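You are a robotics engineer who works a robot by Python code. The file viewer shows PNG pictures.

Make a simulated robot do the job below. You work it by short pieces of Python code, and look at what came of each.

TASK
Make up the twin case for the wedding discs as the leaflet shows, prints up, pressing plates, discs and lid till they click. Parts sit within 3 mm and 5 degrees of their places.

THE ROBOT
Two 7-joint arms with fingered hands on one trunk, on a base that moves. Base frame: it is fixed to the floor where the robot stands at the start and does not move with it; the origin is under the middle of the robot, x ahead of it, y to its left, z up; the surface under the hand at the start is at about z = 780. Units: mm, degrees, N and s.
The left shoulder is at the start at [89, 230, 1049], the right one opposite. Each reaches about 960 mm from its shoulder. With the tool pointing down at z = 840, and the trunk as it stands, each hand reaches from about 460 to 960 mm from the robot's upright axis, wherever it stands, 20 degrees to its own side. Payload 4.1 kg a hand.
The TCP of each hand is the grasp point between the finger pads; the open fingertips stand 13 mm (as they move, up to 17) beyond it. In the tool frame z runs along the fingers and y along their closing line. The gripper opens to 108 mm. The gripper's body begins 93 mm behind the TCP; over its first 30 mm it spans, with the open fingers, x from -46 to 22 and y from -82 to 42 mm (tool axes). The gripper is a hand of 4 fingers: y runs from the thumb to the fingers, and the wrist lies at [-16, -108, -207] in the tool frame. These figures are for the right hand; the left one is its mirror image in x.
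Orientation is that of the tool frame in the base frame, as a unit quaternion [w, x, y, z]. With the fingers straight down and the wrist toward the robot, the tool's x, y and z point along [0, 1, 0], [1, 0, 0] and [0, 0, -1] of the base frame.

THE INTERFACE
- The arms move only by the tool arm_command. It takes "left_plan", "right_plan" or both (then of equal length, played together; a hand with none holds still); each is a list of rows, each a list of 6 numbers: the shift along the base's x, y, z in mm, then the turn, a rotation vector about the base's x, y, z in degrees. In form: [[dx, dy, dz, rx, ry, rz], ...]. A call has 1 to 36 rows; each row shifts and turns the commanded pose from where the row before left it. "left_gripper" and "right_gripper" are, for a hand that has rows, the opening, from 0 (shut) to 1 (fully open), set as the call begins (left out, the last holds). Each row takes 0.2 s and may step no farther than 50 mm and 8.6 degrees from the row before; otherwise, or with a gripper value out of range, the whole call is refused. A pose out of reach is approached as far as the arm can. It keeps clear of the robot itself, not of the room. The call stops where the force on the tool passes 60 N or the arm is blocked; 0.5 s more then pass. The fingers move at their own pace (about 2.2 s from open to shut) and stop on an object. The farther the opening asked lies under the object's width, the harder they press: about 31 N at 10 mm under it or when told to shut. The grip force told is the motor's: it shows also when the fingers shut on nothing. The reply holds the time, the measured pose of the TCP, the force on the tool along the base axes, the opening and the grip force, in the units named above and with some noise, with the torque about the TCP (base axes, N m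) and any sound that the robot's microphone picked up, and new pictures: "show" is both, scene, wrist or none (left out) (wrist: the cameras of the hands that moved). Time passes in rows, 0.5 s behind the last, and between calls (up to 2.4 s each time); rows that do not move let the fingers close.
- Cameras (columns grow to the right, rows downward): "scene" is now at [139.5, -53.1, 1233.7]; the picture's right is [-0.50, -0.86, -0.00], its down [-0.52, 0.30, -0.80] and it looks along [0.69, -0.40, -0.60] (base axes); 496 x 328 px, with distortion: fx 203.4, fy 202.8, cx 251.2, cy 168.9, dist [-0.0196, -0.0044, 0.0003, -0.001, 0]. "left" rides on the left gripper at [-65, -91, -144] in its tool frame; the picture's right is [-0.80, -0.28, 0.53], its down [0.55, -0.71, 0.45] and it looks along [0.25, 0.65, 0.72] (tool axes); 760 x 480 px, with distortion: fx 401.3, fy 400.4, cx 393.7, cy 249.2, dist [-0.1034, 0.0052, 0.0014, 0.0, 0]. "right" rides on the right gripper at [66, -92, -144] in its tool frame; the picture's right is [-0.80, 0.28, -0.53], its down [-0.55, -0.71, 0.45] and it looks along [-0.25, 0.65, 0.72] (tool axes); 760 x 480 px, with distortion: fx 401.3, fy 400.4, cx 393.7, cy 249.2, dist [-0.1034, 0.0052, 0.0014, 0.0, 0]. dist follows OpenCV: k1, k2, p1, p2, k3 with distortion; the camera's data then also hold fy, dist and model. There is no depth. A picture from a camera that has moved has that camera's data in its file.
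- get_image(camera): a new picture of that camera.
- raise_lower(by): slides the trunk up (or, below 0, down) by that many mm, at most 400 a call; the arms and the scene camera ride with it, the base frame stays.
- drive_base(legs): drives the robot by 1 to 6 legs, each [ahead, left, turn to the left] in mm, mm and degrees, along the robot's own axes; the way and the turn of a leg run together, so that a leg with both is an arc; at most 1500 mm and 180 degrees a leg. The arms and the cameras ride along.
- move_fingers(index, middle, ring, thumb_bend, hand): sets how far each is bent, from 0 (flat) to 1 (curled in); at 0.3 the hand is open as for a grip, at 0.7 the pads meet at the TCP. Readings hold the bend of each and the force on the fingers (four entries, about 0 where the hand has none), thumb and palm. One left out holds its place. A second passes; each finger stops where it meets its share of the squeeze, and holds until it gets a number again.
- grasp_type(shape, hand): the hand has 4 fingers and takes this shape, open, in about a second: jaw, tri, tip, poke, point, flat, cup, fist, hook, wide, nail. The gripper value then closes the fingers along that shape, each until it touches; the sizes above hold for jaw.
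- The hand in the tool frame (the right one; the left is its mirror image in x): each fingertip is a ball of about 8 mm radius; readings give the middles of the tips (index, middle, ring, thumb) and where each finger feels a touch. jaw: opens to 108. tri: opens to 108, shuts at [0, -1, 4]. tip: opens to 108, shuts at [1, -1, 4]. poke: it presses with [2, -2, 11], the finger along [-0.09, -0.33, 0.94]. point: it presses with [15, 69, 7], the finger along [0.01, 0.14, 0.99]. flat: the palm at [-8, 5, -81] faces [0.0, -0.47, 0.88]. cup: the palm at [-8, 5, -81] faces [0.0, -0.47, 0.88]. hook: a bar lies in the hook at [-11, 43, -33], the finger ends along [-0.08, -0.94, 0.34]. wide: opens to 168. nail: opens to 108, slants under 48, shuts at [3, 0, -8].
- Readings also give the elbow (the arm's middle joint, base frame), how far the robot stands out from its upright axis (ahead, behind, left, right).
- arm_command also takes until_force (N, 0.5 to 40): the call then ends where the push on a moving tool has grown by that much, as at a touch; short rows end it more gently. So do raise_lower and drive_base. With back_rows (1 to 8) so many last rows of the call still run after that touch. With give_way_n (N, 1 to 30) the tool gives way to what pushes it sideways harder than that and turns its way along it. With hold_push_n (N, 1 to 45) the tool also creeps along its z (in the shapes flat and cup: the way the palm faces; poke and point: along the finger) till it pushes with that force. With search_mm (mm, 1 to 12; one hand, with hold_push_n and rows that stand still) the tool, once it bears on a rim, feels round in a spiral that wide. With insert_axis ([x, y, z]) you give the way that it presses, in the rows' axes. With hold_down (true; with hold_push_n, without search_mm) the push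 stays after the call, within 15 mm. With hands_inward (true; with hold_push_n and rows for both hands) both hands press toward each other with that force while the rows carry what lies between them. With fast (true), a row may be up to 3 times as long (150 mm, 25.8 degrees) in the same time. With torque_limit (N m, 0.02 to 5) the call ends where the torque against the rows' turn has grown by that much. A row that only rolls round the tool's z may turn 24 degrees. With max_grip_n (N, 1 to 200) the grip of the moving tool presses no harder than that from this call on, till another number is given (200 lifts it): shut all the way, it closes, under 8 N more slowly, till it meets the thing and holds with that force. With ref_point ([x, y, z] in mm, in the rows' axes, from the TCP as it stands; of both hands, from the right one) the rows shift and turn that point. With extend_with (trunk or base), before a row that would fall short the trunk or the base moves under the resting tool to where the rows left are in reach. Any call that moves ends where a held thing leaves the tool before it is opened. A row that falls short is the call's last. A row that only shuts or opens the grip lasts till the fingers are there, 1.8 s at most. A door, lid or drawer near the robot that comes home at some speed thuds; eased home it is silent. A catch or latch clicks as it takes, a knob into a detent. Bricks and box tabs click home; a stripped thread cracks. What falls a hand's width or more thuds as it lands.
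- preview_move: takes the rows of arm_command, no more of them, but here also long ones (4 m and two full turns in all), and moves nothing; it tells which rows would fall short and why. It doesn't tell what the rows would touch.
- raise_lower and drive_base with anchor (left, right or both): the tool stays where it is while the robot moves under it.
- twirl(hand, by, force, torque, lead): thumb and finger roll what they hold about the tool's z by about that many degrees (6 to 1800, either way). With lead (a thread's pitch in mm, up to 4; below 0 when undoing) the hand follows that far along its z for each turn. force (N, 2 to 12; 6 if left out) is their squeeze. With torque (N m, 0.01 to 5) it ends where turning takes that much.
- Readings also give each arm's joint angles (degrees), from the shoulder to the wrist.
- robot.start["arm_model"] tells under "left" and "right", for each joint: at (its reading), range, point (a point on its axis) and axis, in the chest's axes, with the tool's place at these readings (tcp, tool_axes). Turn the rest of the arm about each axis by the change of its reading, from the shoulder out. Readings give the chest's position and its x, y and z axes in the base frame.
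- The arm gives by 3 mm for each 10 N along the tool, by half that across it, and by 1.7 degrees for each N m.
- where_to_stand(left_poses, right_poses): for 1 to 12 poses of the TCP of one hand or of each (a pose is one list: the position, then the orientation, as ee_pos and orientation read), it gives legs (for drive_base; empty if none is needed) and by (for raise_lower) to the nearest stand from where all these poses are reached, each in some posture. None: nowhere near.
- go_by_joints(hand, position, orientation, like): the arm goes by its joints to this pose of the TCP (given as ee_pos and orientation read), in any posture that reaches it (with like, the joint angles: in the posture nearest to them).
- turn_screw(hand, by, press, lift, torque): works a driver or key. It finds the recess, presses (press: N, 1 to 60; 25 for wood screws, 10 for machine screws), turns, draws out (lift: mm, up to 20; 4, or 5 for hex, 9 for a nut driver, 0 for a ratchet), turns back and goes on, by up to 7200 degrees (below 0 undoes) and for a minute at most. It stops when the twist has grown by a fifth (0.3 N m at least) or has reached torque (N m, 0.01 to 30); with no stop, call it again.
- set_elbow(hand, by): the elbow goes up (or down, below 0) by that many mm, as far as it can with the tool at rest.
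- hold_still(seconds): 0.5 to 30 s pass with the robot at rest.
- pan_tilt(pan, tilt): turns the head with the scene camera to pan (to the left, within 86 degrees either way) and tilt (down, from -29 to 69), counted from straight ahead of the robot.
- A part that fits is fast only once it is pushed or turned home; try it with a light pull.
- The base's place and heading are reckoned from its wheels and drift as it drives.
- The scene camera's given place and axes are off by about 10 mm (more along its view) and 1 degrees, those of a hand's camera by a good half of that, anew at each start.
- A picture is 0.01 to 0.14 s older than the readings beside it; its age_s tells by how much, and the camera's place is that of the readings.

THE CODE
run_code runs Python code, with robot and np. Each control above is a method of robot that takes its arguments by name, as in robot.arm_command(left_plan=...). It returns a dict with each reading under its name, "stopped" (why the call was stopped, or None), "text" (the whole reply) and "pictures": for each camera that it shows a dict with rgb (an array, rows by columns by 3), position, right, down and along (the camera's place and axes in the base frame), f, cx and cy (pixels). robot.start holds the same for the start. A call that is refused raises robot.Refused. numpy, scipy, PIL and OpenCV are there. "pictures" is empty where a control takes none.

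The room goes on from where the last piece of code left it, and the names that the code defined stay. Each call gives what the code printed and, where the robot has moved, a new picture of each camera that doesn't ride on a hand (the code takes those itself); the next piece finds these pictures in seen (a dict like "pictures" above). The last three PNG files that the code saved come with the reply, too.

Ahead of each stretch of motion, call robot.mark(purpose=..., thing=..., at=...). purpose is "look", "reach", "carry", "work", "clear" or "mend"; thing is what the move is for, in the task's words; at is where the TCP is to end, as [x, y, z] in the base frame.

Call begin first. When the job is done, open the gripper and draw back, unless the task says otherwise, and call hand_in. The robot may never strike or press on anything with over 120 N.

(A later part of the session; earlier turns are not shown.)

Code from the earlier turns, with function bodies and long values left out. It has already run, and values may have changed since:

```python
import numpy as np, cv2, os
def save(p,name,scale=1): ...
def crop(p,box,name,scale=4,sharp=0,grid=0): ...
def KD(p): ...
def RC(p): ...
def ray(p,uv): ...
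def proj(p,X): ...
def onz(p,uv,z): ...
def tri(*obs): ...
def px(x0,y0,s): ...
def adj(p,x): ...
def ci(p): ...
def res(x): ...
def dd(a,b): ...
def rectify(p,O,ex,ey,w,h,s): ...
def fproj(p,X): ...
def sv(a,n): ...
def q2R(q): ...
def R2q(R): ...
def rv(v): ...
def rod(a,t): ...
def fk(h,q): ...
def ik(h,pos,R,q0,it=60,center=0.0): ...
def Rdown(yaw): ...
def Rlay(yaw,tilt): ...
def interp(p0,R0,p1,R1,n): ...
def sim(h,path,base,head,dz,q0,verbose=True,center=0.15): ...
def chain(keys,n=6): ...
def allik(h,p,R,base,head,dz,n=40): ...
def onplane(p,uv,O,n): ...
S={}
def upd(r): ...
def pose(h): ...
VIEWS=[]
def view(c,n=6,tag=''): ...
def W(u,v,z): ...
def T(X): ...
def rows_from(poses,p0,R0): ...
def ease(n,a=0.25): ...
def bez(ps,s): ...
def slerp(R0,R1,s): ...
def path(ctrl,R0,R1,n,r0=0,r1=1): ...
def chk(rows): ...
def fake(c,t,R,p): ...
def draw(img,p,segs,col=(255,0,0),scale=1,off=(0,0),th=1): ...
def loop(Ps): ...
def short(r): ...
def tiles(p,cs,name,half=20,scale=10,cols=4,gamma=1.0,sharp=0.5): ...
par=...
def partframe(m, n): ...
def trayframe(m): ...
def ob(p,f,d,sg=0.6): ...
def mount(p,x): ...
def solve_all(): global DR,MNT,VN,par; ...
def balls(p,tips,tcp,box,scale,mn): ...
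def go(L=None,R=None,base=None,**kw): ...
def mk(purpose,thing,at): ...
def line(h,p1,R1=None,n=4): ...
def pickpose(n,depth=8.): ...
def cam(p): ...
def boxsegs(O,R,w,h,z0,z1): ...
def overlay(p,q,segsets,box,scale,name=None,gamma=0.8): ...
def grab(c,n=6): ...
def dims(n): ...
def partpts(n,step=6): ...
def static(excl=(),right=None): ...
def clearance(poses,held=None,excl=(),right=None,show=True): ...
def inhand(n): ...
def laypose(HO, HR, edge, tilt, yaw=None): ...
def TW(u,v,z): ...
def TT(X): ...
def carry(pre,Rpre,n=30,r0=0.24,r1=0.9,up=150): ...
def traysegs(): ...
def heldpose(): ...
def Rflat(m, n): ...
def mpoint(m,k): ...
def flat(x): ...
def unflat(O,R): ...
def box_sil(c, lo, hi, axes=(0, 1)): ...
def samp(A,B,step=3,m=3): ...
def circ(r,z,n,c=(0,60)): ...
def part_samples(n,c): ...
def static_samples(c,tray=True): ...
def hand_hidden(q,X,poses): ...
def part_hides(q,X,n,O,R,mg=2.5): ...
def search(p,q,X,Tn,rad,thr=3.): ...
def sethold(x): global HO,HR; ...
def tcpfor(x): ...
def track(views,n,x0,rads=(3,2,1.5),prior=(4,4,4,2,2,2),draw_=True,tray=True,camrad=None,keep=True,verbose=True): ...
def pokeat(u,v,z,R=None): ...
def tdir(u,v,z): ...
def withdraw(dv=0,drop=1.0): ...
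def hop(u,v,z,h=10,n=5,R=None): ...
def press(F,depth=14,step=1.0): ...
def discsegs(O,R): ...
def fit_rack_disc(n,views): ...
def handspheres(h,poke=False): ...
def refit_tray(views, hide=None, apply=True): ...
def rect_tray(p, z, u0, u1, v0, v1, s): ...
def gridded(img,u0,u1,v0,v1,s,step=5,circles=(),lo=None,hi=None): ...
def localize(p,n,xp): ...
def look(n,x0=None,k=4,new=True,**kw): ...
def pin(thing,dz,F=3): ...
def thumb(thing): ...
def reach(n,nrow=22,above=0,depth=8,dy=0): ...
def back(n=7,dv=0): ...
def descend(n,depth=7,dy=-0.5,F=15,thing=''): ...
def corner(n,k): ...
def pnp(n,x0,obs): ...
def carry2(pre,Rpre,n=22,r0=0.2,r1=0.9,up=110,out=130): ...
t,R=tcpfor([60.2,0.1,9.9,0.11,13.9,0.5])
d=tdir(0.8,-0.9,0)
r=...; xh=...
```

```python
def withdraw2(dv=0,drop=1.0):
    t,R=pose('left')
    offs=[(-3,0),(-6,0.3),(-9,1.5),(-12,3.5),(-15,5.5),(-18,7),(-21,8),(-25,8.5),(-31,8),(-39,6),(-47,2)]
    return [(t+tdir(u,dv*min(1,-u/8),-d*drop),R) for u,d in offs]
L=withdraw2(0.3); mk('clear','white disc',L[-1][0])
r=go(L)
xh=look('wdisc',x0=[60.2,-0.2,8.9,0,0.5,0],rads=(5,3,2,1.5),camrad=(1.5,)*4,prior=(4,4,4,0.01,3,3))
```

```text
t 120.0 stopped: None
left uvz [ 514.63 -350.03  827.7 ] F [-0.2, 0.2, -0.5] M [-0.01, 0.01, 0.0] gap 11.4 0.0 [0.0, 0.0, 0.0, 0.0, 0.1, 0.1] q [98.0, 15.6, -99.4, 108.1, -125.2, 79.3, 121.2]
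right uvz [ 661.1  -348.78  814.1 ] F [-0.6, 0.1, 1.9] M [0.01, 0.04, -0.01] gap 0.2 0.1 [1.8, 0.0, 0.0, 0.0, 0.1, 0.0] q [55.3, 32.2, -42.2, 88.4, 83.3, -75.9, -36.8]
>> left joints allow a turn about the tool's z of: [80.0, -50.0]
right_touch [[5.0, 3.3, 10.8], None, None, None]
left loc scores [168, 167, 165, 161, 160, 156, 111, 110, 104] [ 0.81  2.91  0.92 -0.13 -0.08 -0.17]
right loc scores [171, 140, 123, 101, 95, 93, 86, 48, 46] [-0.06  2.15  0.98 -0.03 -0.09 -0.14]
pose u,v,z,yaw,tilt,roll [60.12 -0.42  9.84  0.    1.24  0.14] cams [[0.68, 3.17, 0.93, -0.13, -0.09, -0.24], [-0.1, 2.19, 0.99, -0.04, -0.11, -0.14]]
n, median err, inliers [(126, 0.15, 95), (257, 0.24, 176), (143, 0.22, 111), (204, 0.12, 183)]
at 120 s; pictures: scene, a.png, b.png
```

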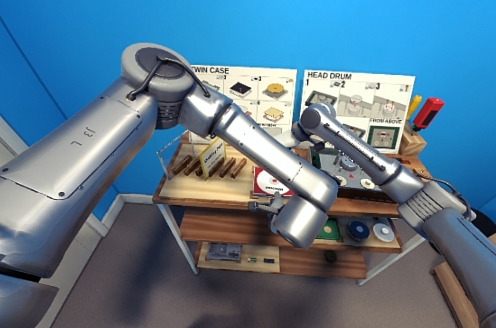

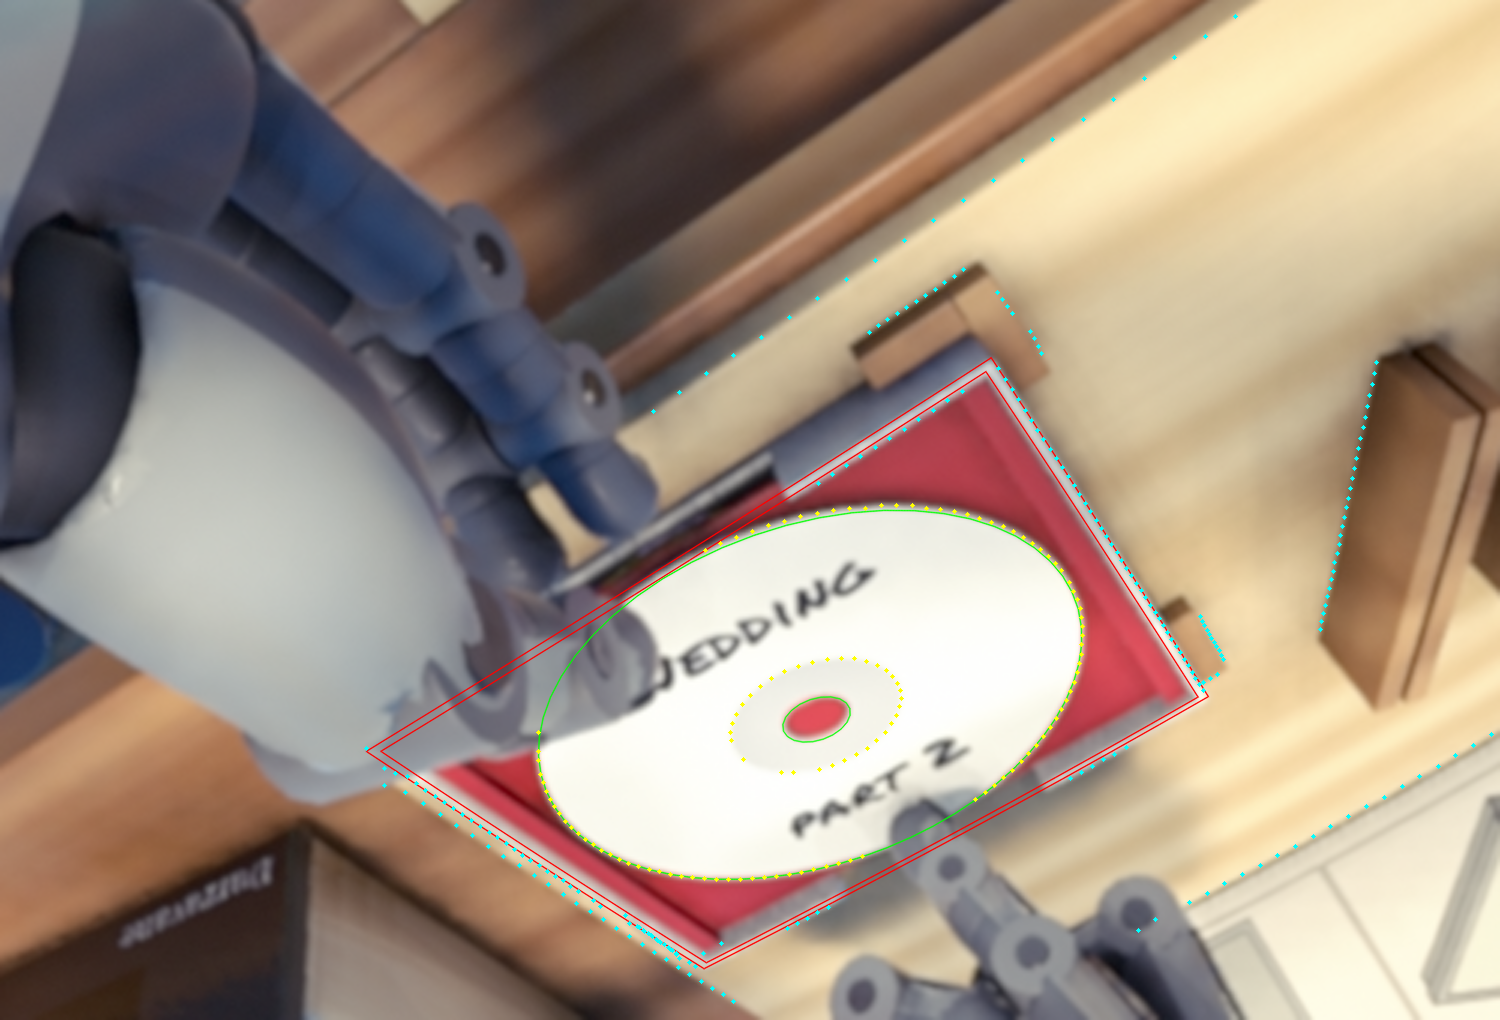

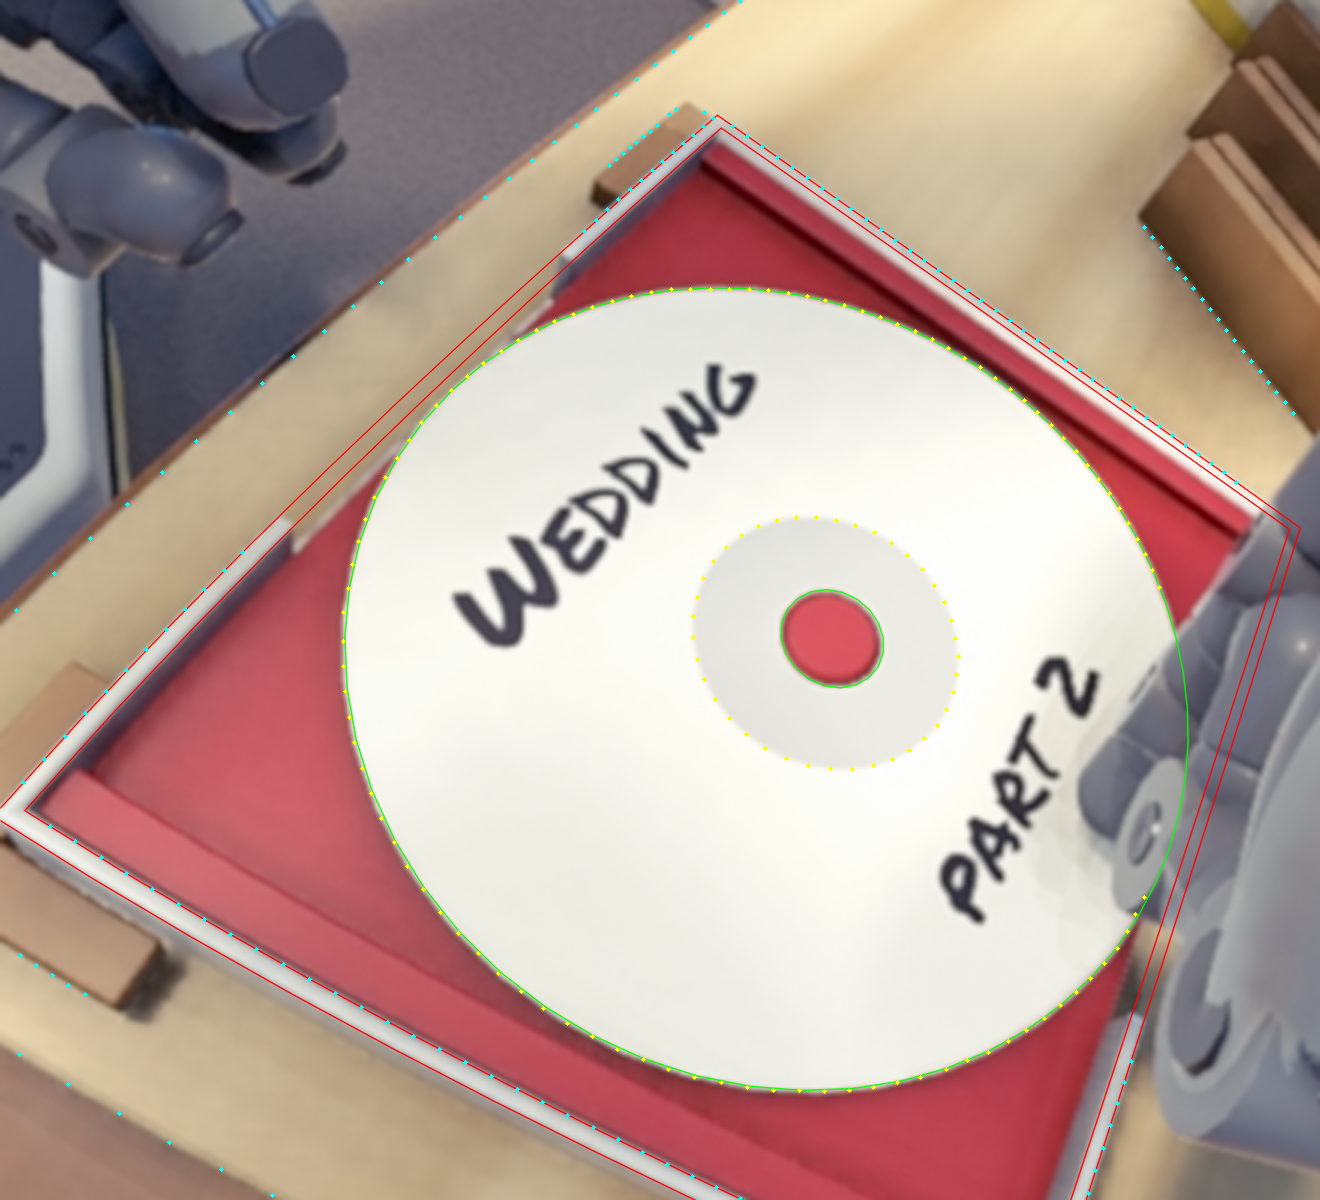

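```python
mk('work','white disc',pokeat(15,-2,10)[0])
r=go(R=hop(15.5,-2,16,h=8,n=4))
r=press(16,18)
xh=look('wdisc',x0=[60,0,9,0,0,0],rads=(4,3,2,1.5),camrad=(1.5,)*4,prior=(4,4,4,0.01,3,3),draw_=False)
```

```text
t 121.2 stopped: None
left uvz [ 515.46 -348.88  826.2 ] F [0.8, -0.7, -0.8] M [-0.05, -0.04, 0.01] gap 11.4 0.1 [0.0, 0.1, 0.1, 0.0, 0.0, 0.0] q [98.0, 15.7, -99.5, 108.2, -125.4, 79.4, 121.3]
right uvz [ 628.36 -351.03  818.6 ] F [0.2, 0.3, -0.7] M [0.04, 0.0, -0.02] gap 0.2 0.0 [0.0, 0.1, 0.1, 0.1, 0.0, 0.0] q [52.7, 34.6, -42.2, 96.7, 82.2, -76.5, -31.5]
>> right joints allow a turn about the tool's z of: [90.0, -150.0]
>> heard: snap
t 124.5 stopped: stopped in row 14 (right hand): the force on the tool changed by as much as was asked; the commanded pose now lies on the row's line, as far along as the tool got
left uvz [ 515.44 -349.19  826.3 ] F [-0.5, 0.2, -0.7] M [0.03, 0.0, 0.02] gap 11.4 0.1 [0.0, 0.0, 0.1, 0.0, 0.1, 0.0] q [98.0, 15.7, -99.5, 108.1, -125.3, 79.3, 121.2]
right uvz [ 630.52 -352.11  814.4 ] F [1.7, 0.6, 3.2] M [0.04, -0.01, 0.0] gap 0.2 0.0 [3.3, 0.0, 0.0, 0.0, 0.1, 0.0] q [52.5, 34.4, -42.3, 96.0, 82.2, -76.3, -32.1]
>> right joints allow a turn about the tool's z of: [90.0, -150.0]
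>> stopped in row 14 (right hand): the force on the tool changed by as much as was asked; the commanded pose now lies on the row's line, as far along as the tool got
right_touch [[5.5, 3.7, 13.0], None, None, None]
tip [16.64 -2.47 10.35] [2.9, -0.1, 2.8]
left loc scores [154, 153, 152, 148, 146, 137, 110, 109, 80] [ 0.63  2.49  0.16 -0.12 -0.01 -0.21]
right loc scores [147, 132, 117, 113, 97, 86, 85, 82, 75] [-1.84  1.68  0.2  -0.11  0.03 -0.05]
pose u,v,z,yaw,tilt,roll [60.3  -0.1   9.83  0.    0.21  0.11] cams [[0.47, 2.77, 0.26, -0.1, -0.01, -0.3], [-1.85, 1.76, 0.17, -0.12, 0.03, -0.05]]
n, median err, inliers [(117, 0.21, 101), (228, 0.27, 163), (111, 0.24, 90), (185, 0.11, 159)]
at 125 s; pictures: scene
```

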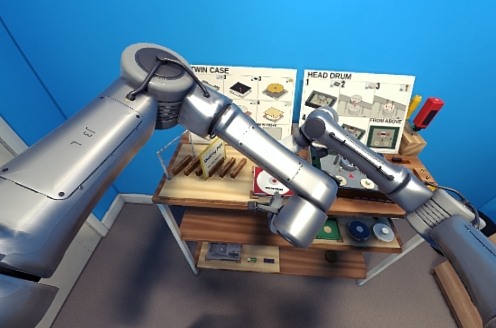

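```python
HOV=W(694,-380,874)
mk('clear','white disc',HOV)
r=go(R=back(6))
xh=look('wdisc',x0=[60,0,9.6,0,0,0],rads=(4,3,2,1.5),camrad=(1.5,)*4,prior=(4,4,4,0.01,3,3))
a,b=VIEWS[-2:]
ya=[v for v in VIEWS if v['tag']=='ydisc' and v['cam']=='left'][-1]; wa=[v for v in VIEWS if v['tag']=='wdisc' and v['cam']=='left'][-3]
ims=[]
for p,z in [(ya,4.8),(wa,11),(a,10.4)]:
    c=fproj(p['fit'],TW(0,0,z))[0].round().astype(int); ims.append(overlay(p,p['fit'],[],(c[0]-22,c[1]-16,c[0]+22,c[1]+16),11,gamma=1))
ims2=[]
for p,z in [(ya,4.8),(wa,11),(a,10.4)]:
    c=fproj(p['fit'],TW(-62,15,7))[0].round().astype(int); ims2.append(overlay(p,p['fit'],[],(c[0]-22,c[1]-22,c[0]+22,c[1]+22),11,gamma=0.7))
sv(np.vstack([np.hstack(ims),np.hstack(ims2)]),'c.png')
```

```text
t 126.2 stopped: None
left uvz [ 515.22 -349.15  826.4 ] F [-0.7, 0.1, -0.2] M [0.0, 0.03, -0.05] gap 11.4 0.1 [0.1, 0.0, 0.1, 0.0, 0.0, 0.0] q [98.0, 15.7, -99.5, 108.2, -125.3, 79.4, 121.3]
right uvz [ 692.29 -383.28  872.  ] F [-0.2, -0.5, 0.5] M [-0.01, 0.04, 0.03] gap 0.2 0.1 [0.1, 0.0, 0.0, 0.0, 0.0, 0.1] q [61.0, 34.3, -38.7, 82.5, 89.1, -81.8, -40.6]
>> right joints allow a turn about the tool's z of: [200.0, -70.0]
left loc scores [175, 174, 171, 160, 160, 160, 118, 107, 93] [ 0.39  2.81  0.54 -0.12  0.   -0.24]
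right loc scores [235, 235, 235, 226, 174, 173, 145, 141, 77] [-0.7   0.7   1.71 -0.04 -0.02 -0.05]
pose u,v,z,yaw,tilt,roll [60.27 -0.1  10.15  0.    0.06  0.04] cams [[0.28, 3.09, 0.54, -0.12, -0.0, -0.32], [-0.67, 0.78, 1.77, -0.05, -0.01, -0.05]]
n, median err, inliers [(126, 0.14, 107), (237, 0.19, 192), (160, 0.19, 122), (315, 0.22, 261)]
at 126 s; pictures: scene, a.png, b.png, c.png
```

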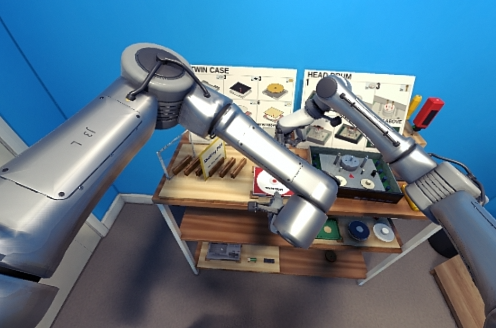

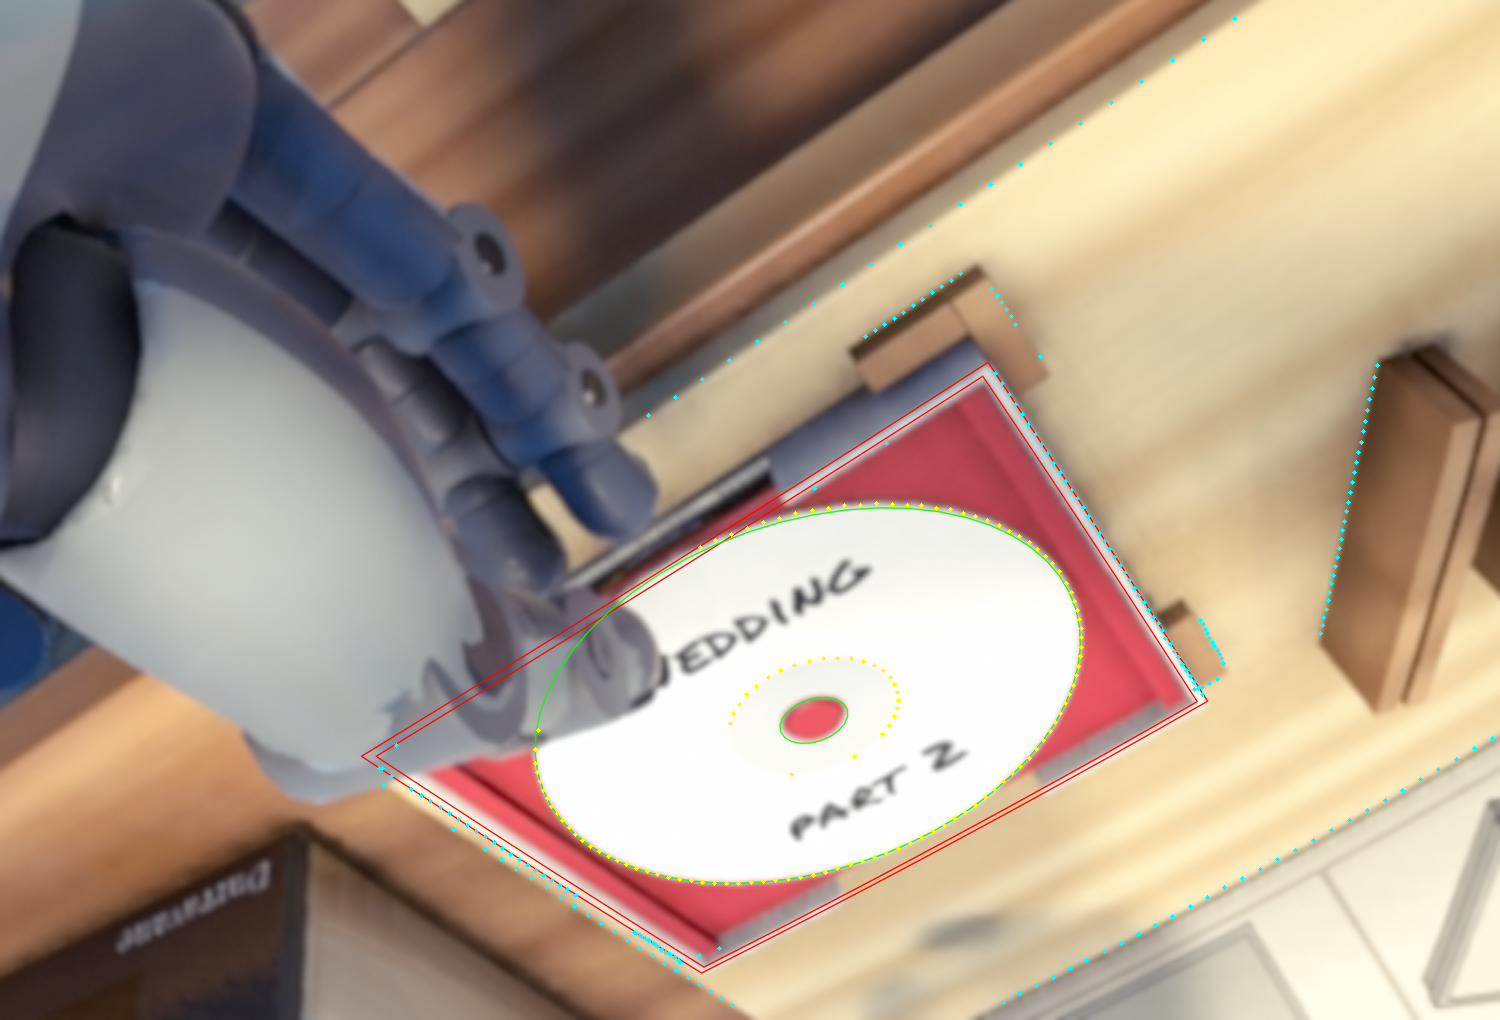

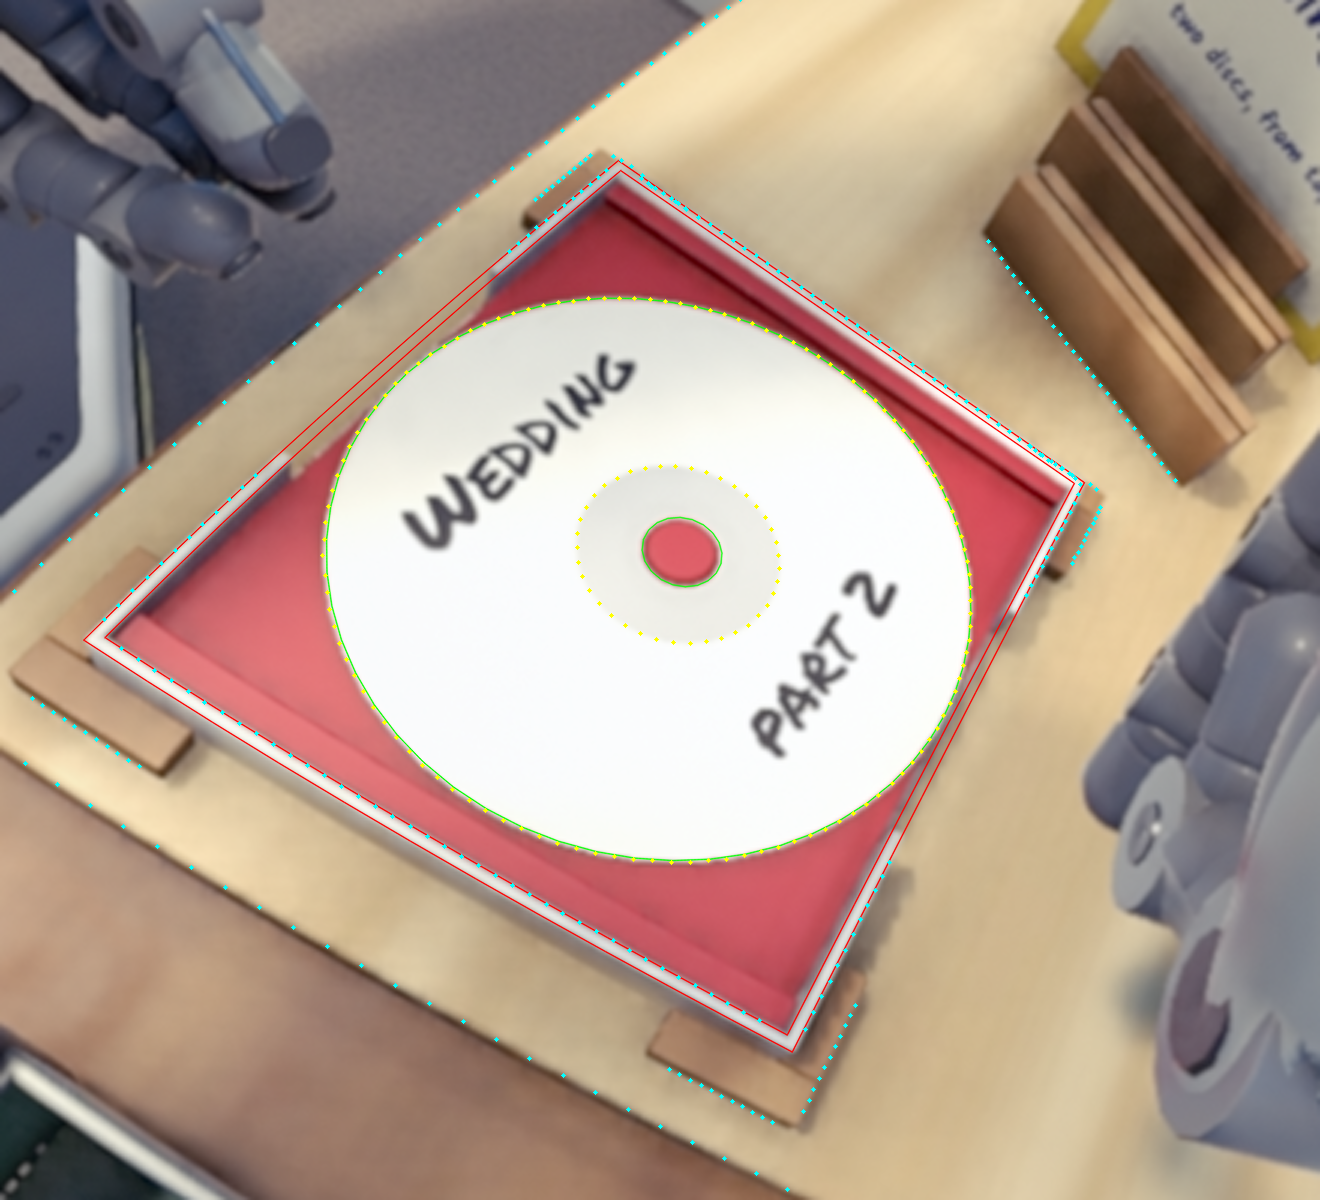

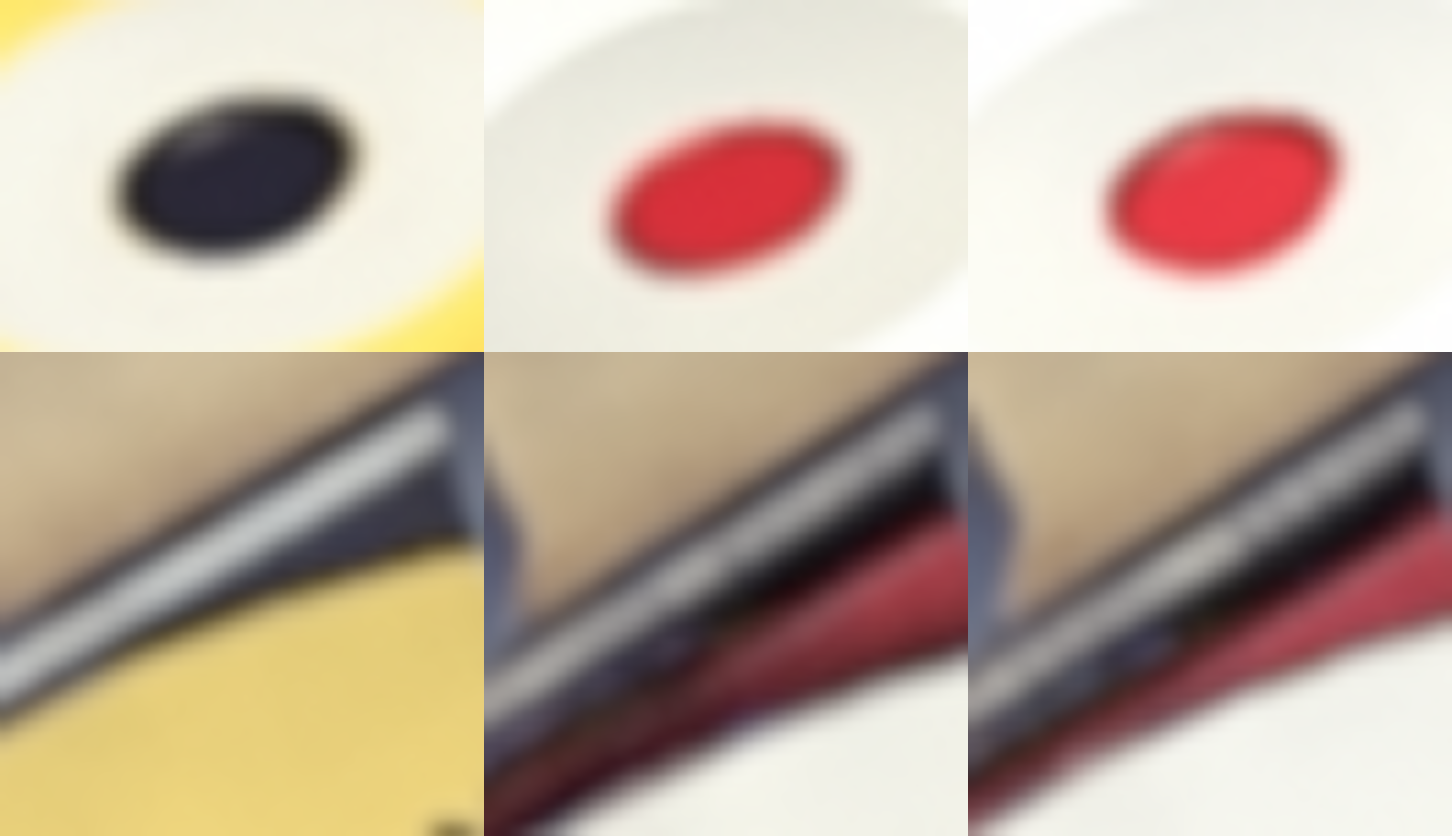

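```python
INRACK=['lid','card']
L=reach('card',22,above=0,depth=8); print(chk(rows_from(L,*pose('left'))))
clearance(L[0::3],excl=('card',),right=pose('right'))
mk('reach','card',L[-1][0])
r=go(L+[L[-1]],left_gripper=0.17); print(S['left_fingertips'],T(L[-1][0]))
a=view('left',4,'atcard')
overlay(a,cam(a),[(boxsegs(*partframe(par,'card'),par['CW'],par['CH'],0,1.5),(0,255,0)),(boxsegs(*partframe(par,'lid'),par['LW'],par['LH'],0,par['LS']),(255,0,0))],(260,60,760,480),3,'a.png');
```

```text
(22, np.float64(25.6), np.float64(7.7))
0 [513.0, -349.0, 837.0] hand 27 board right 154
1 [510.0, -326.0, 901.0] hand 89 board right 149
2 [527.0, -288.0, 950.0] hand 135 board right 135
3 [553.0, -249.0, 978.0] hand 162 slot right 132
4 [584.0, -211.0, 991.0] hand 162 slot right 138
5 [618.0, -177.0, 989.0] hand 150 lid right 151
6 [650.0, -148.0, 962.0] hand 105 lid right 136
7 [662.0, -138.0, 908.0] hand 69 lid right 95
t 131.0 stopped: None
left uvz [ 662.15 -139.06  907.3 ] F [0.6, 0.1, -0.5] M [0.01, -0.03, 0.01] gap 15.8 0.1 [0.0, 0.1, 0.0, 0.0, 0.0, 0.0] q [105.0, 38.8, -107.7, 79.9, -95.8, 86.9, -54.6]
right uvz [ 691.69 -381.06  873.4 ] F [0.9, 0.7, -0.7] M [0.03, -0.02, -0.05] gap 0.2 0.0 [0.1, 0.0, 0.0, 0.0, 0.0, 0.1] q [60.9, 34.4, -38.7, 82.9, 88.9, -81.7, -40.4]
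>> left joints allow a turn about the tool's z of: [100.0, -260.0]
[[-10.1, 17.1, 4.7], [9.3, 16.7, 3.7], [27.5, -7.7, -59.6], [-0.7, -17.8, 3.0]] [ 662.12 -137.6   907.8 ]
at 131 s; pictures: scene, a.png
```

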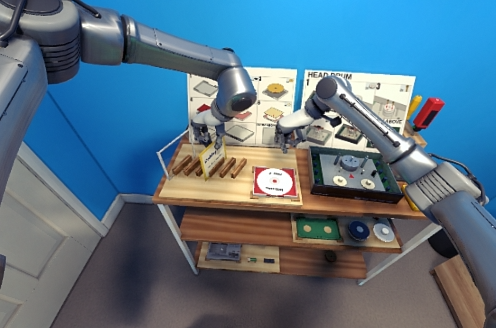

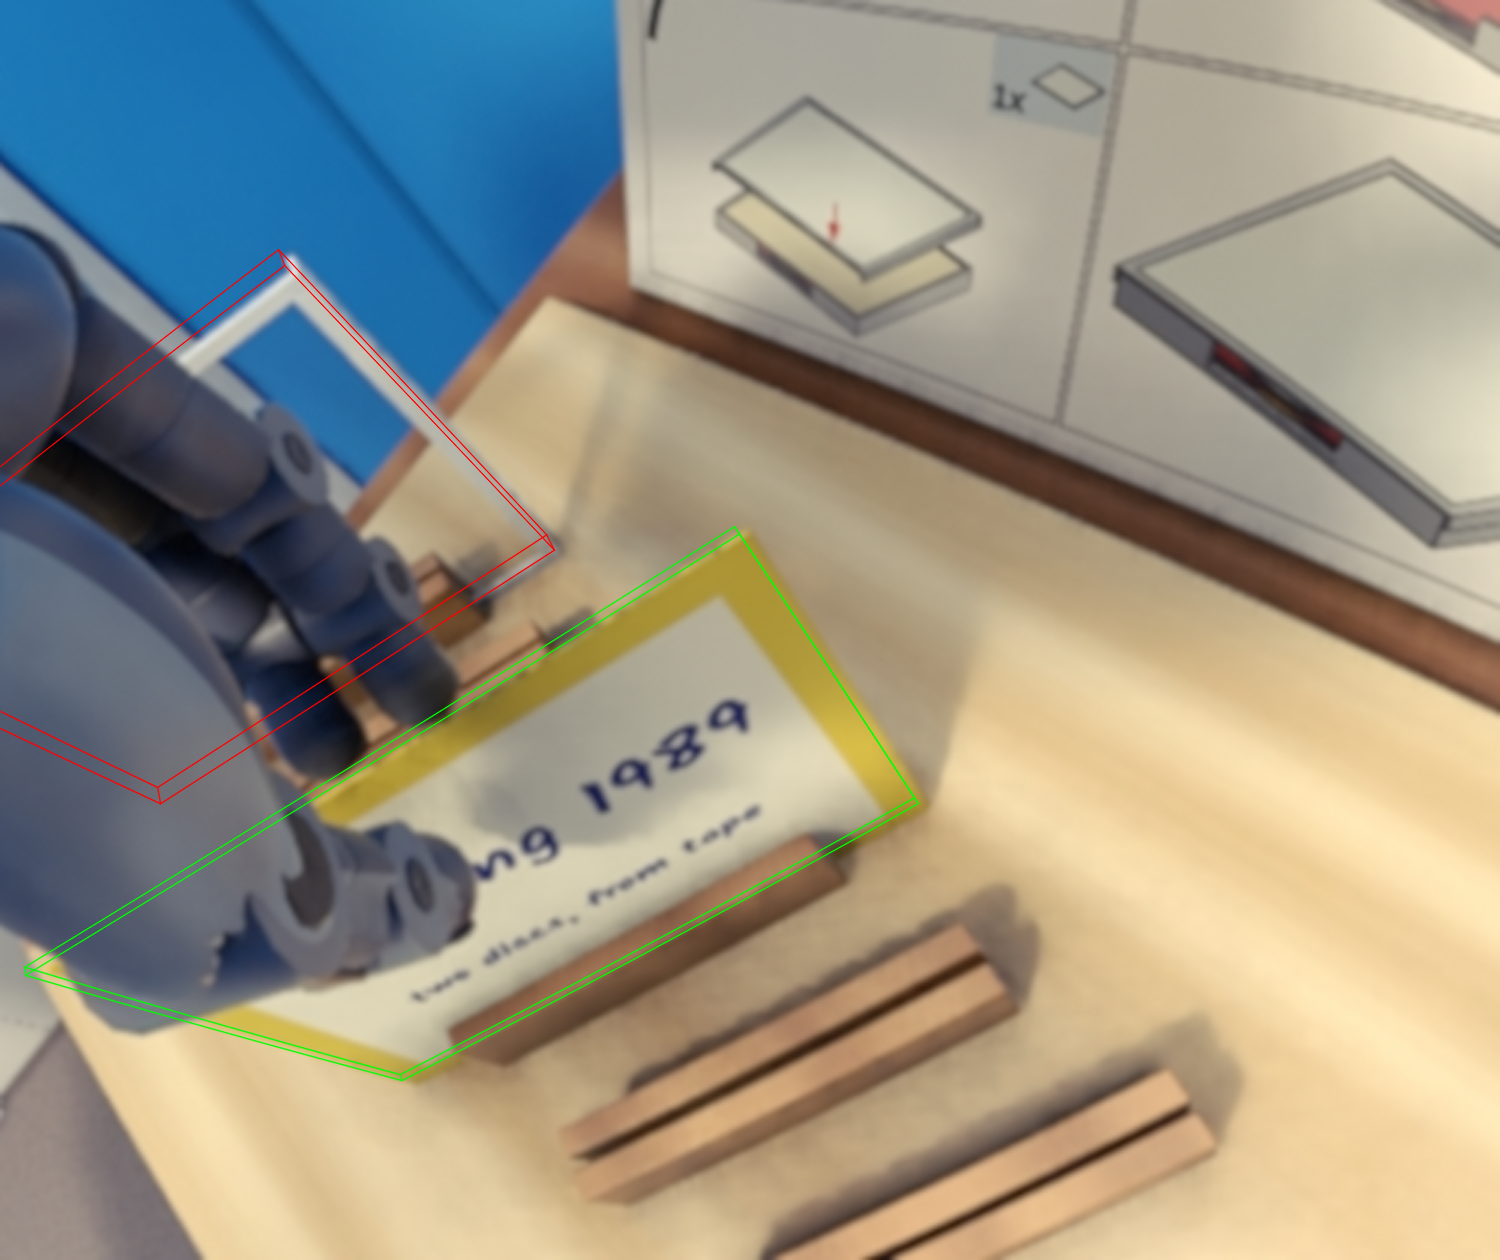

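```python
mk('reach','card',pickpose('card')[0])
r=upd(robot.arm_command(left_plan=[[0]*6]*6,left_gripper=0.0,max_grip_n=12)); short(r); print(S['left_fingertips'])
HO,HR=inhand('card'); print(HO)
HO=np.array([HO[0]-1.5,-3.0,HO[2]]); HR=np.array([[-1,0,0],[0,0.025,-1],[0,-1,-0.025]]); u_,_,v_=np.linalg.svd(HR); HR=u_@v_
pre,Rpre=tcpfor([56,0,23,0,13.5,0])
C=carry2(pre,Rpre,n=24,up=105,r0=0.22,out=110); print(chk(rows_from(C,*pose('left'))))
INRACK=['lid']
clearance(C[:6]+C[6::2]+C[-1:],HO+partpts('card')@HR.T,excl=('card',),right=pose('right'))
print(robot.preview_move(left_plan=rows_from(C,*pose('left')))['text'])
```

```text
t 133.5 stopped: None
left uvz [ 662.6  -138.01  905.6 ] F [-0.2, 0.3, -1.1] M [0.05, 0.01, 0.02] gap 0.0 12.2 [5.9, 4.1, 0.0, 0.0, 10.0, 0.0] q [105.0, 38.9, -107.7, 80.3, -96.0, 86.7, -54.8]
right uvz [ 691.69 -381.06  873.5 ] F [1.1, 0.6, -0.3] M [-0.01, -0.01, -0.01] gap 0.2 0.1 [0.1, 0.1, 0.1, 0.0, 0.0, 0.0] q [60.9, 34.4, -38.7, 82.8, 88.9, -81.7, -40.4]
>> left joints allow a turn about the tool's z of: [100.0, -260.0]
left_touch [[-8.6, 0.5, 4.1], [8.5, 1.2, 3.8], None, [-1.1, 0.0, 3.2]]
[[-8.7, 5.7, 3.6], [8.8, 5.5, 4.2], [27.3, -4.3, -71.0], [-1.1, -5.7, 3.4]]
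[  0.17   0.11 113.34]
(24, np.float64(29.2), np.float64(7.4))
0 [663.0, -138.0, 915.0] hand 71 lid part 8 board right 97
1 [662.0, -138.0, 934.0] hand 79 lid part 26 slot right 111
2 [657.0, -140.0, 962.0] hand 98 lid part 40 slot right 132
3 [641.0, -146.0, 986.0] hand 123 lid part 57 slot right 153
4 [627.0, -154.0, 994.0] hand 136 lid part 64 slot right 150
5 [614.0, -163.0, 998.0] hand 147 lid part 69 slot right 143
6 [601.0, -172.0, 998.0] hand 157 lid part 72 slot right 135
7 [578.0, -193.0, 994.0] hand 169 slot part 77 slot right 119
8 [557.0, -215.0, 984.0] hand 164 slot part 77 board right 106
9 [539.0, -239.0, 971.0] hand 158 board part 75 board right 96
10 [525.0, -265.0, 953.0] hand 140 board part 73 board right 89
11 [515.0, -290.0, 933.0] hand 120 board part 70 board right 80
12 [513.0, -315.0, 907.0] hand 94 board part 64 board right 69
13 [523.0, -338.0, 876.0] hand 58 board part 51 board right 52
14 [548.0, -349.0, 847.0] hand 21 board part 28 board right 46
15 [556.0, -350.0, 842.0] hand 13 board part 22 board right 47
every row is in reach
left fingertips at the last pose, as now bent (base frame): [[449.0, -473.0, 836.0], [445.0, -491.0, 836.0], [373.0, -491.0, 865.0], [450.0, -481.0, 848.0]]
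at 134 s; pictures: scene
```

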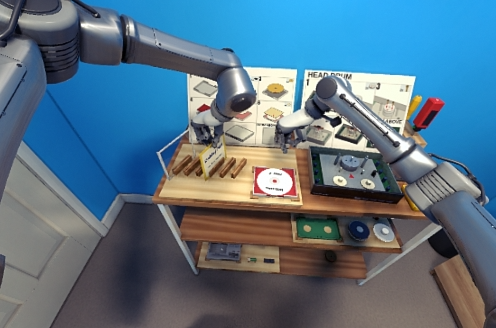

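```python
mk('carry','card',pre)
r=go(C+[C[-1]]); print('pred',unflat(*heldpose()))
xh=look('card',rads=(10,7,4,2.5,1.5),camrad=(1.5,)*5,prior=(6,6,6,3,3,3))
```

```text
t 139.0 stopped: None
left uvz [ 553.57 -350.47  843.1 ] F [-0.6, 0.2, -0.6] M [-0.01, 0.02, -0.02] gap 0.0 12.1 [6.1, 4.2, 0.0, 0.0, 10.3, 0.0] q [98.4, 18.1, -98.8, 104.7, -126.3, 76.8, 117.5]
right uvz [ 691.53 -381.62  873.4 ] F [0.0, -0.4, -0.2] M [-0.03, 0.0, 0.01] gap 0.2 0.1 [0.2, 0.1, 0.0, 0.0, 0.0, 0.1] q [60.9, 34.3, -38.7, 82.7, 88.9, -81.7, -40.5]
>> left joints allow a turn about the tool's z of: [90.0, -50.0]
left_touch [[-10.8, 0.0, 3.5], [9.1, -0.1, 4.0], None, [-2.0, 0.0, 3.4]]
pred [53.5   0.08 24.5   0.36 13.52  0.09]
left loc scores [116, 116, 115, 113, 113, 98, 79, 74, 57] [-0.25  2.1   2.11  0.04  0.02 -0.02]
right loc scores [134, 134, 134, 133, 124, 121, 103, 103, 98] [-0.39  0.66  1.35 -0.11 -0.03 -0.07]
pose u,v,z,yaw,tilt,roll [53.17  3.77 25.32  1.77 13.04  2.02] cams [[-0.14, 3.19, 2.36, -0.07, 0.09, -0.1], [-0.36, 0.42, 1.3, -0.07, -0.03, -0.08]]
n, median err, inliers [(108, 0.43, 64), (159, 0.28, 128), (148, 0.22, 118), (197, 0.22, 145)]
at 139 s; pictures: scene, a.png, b.png
```

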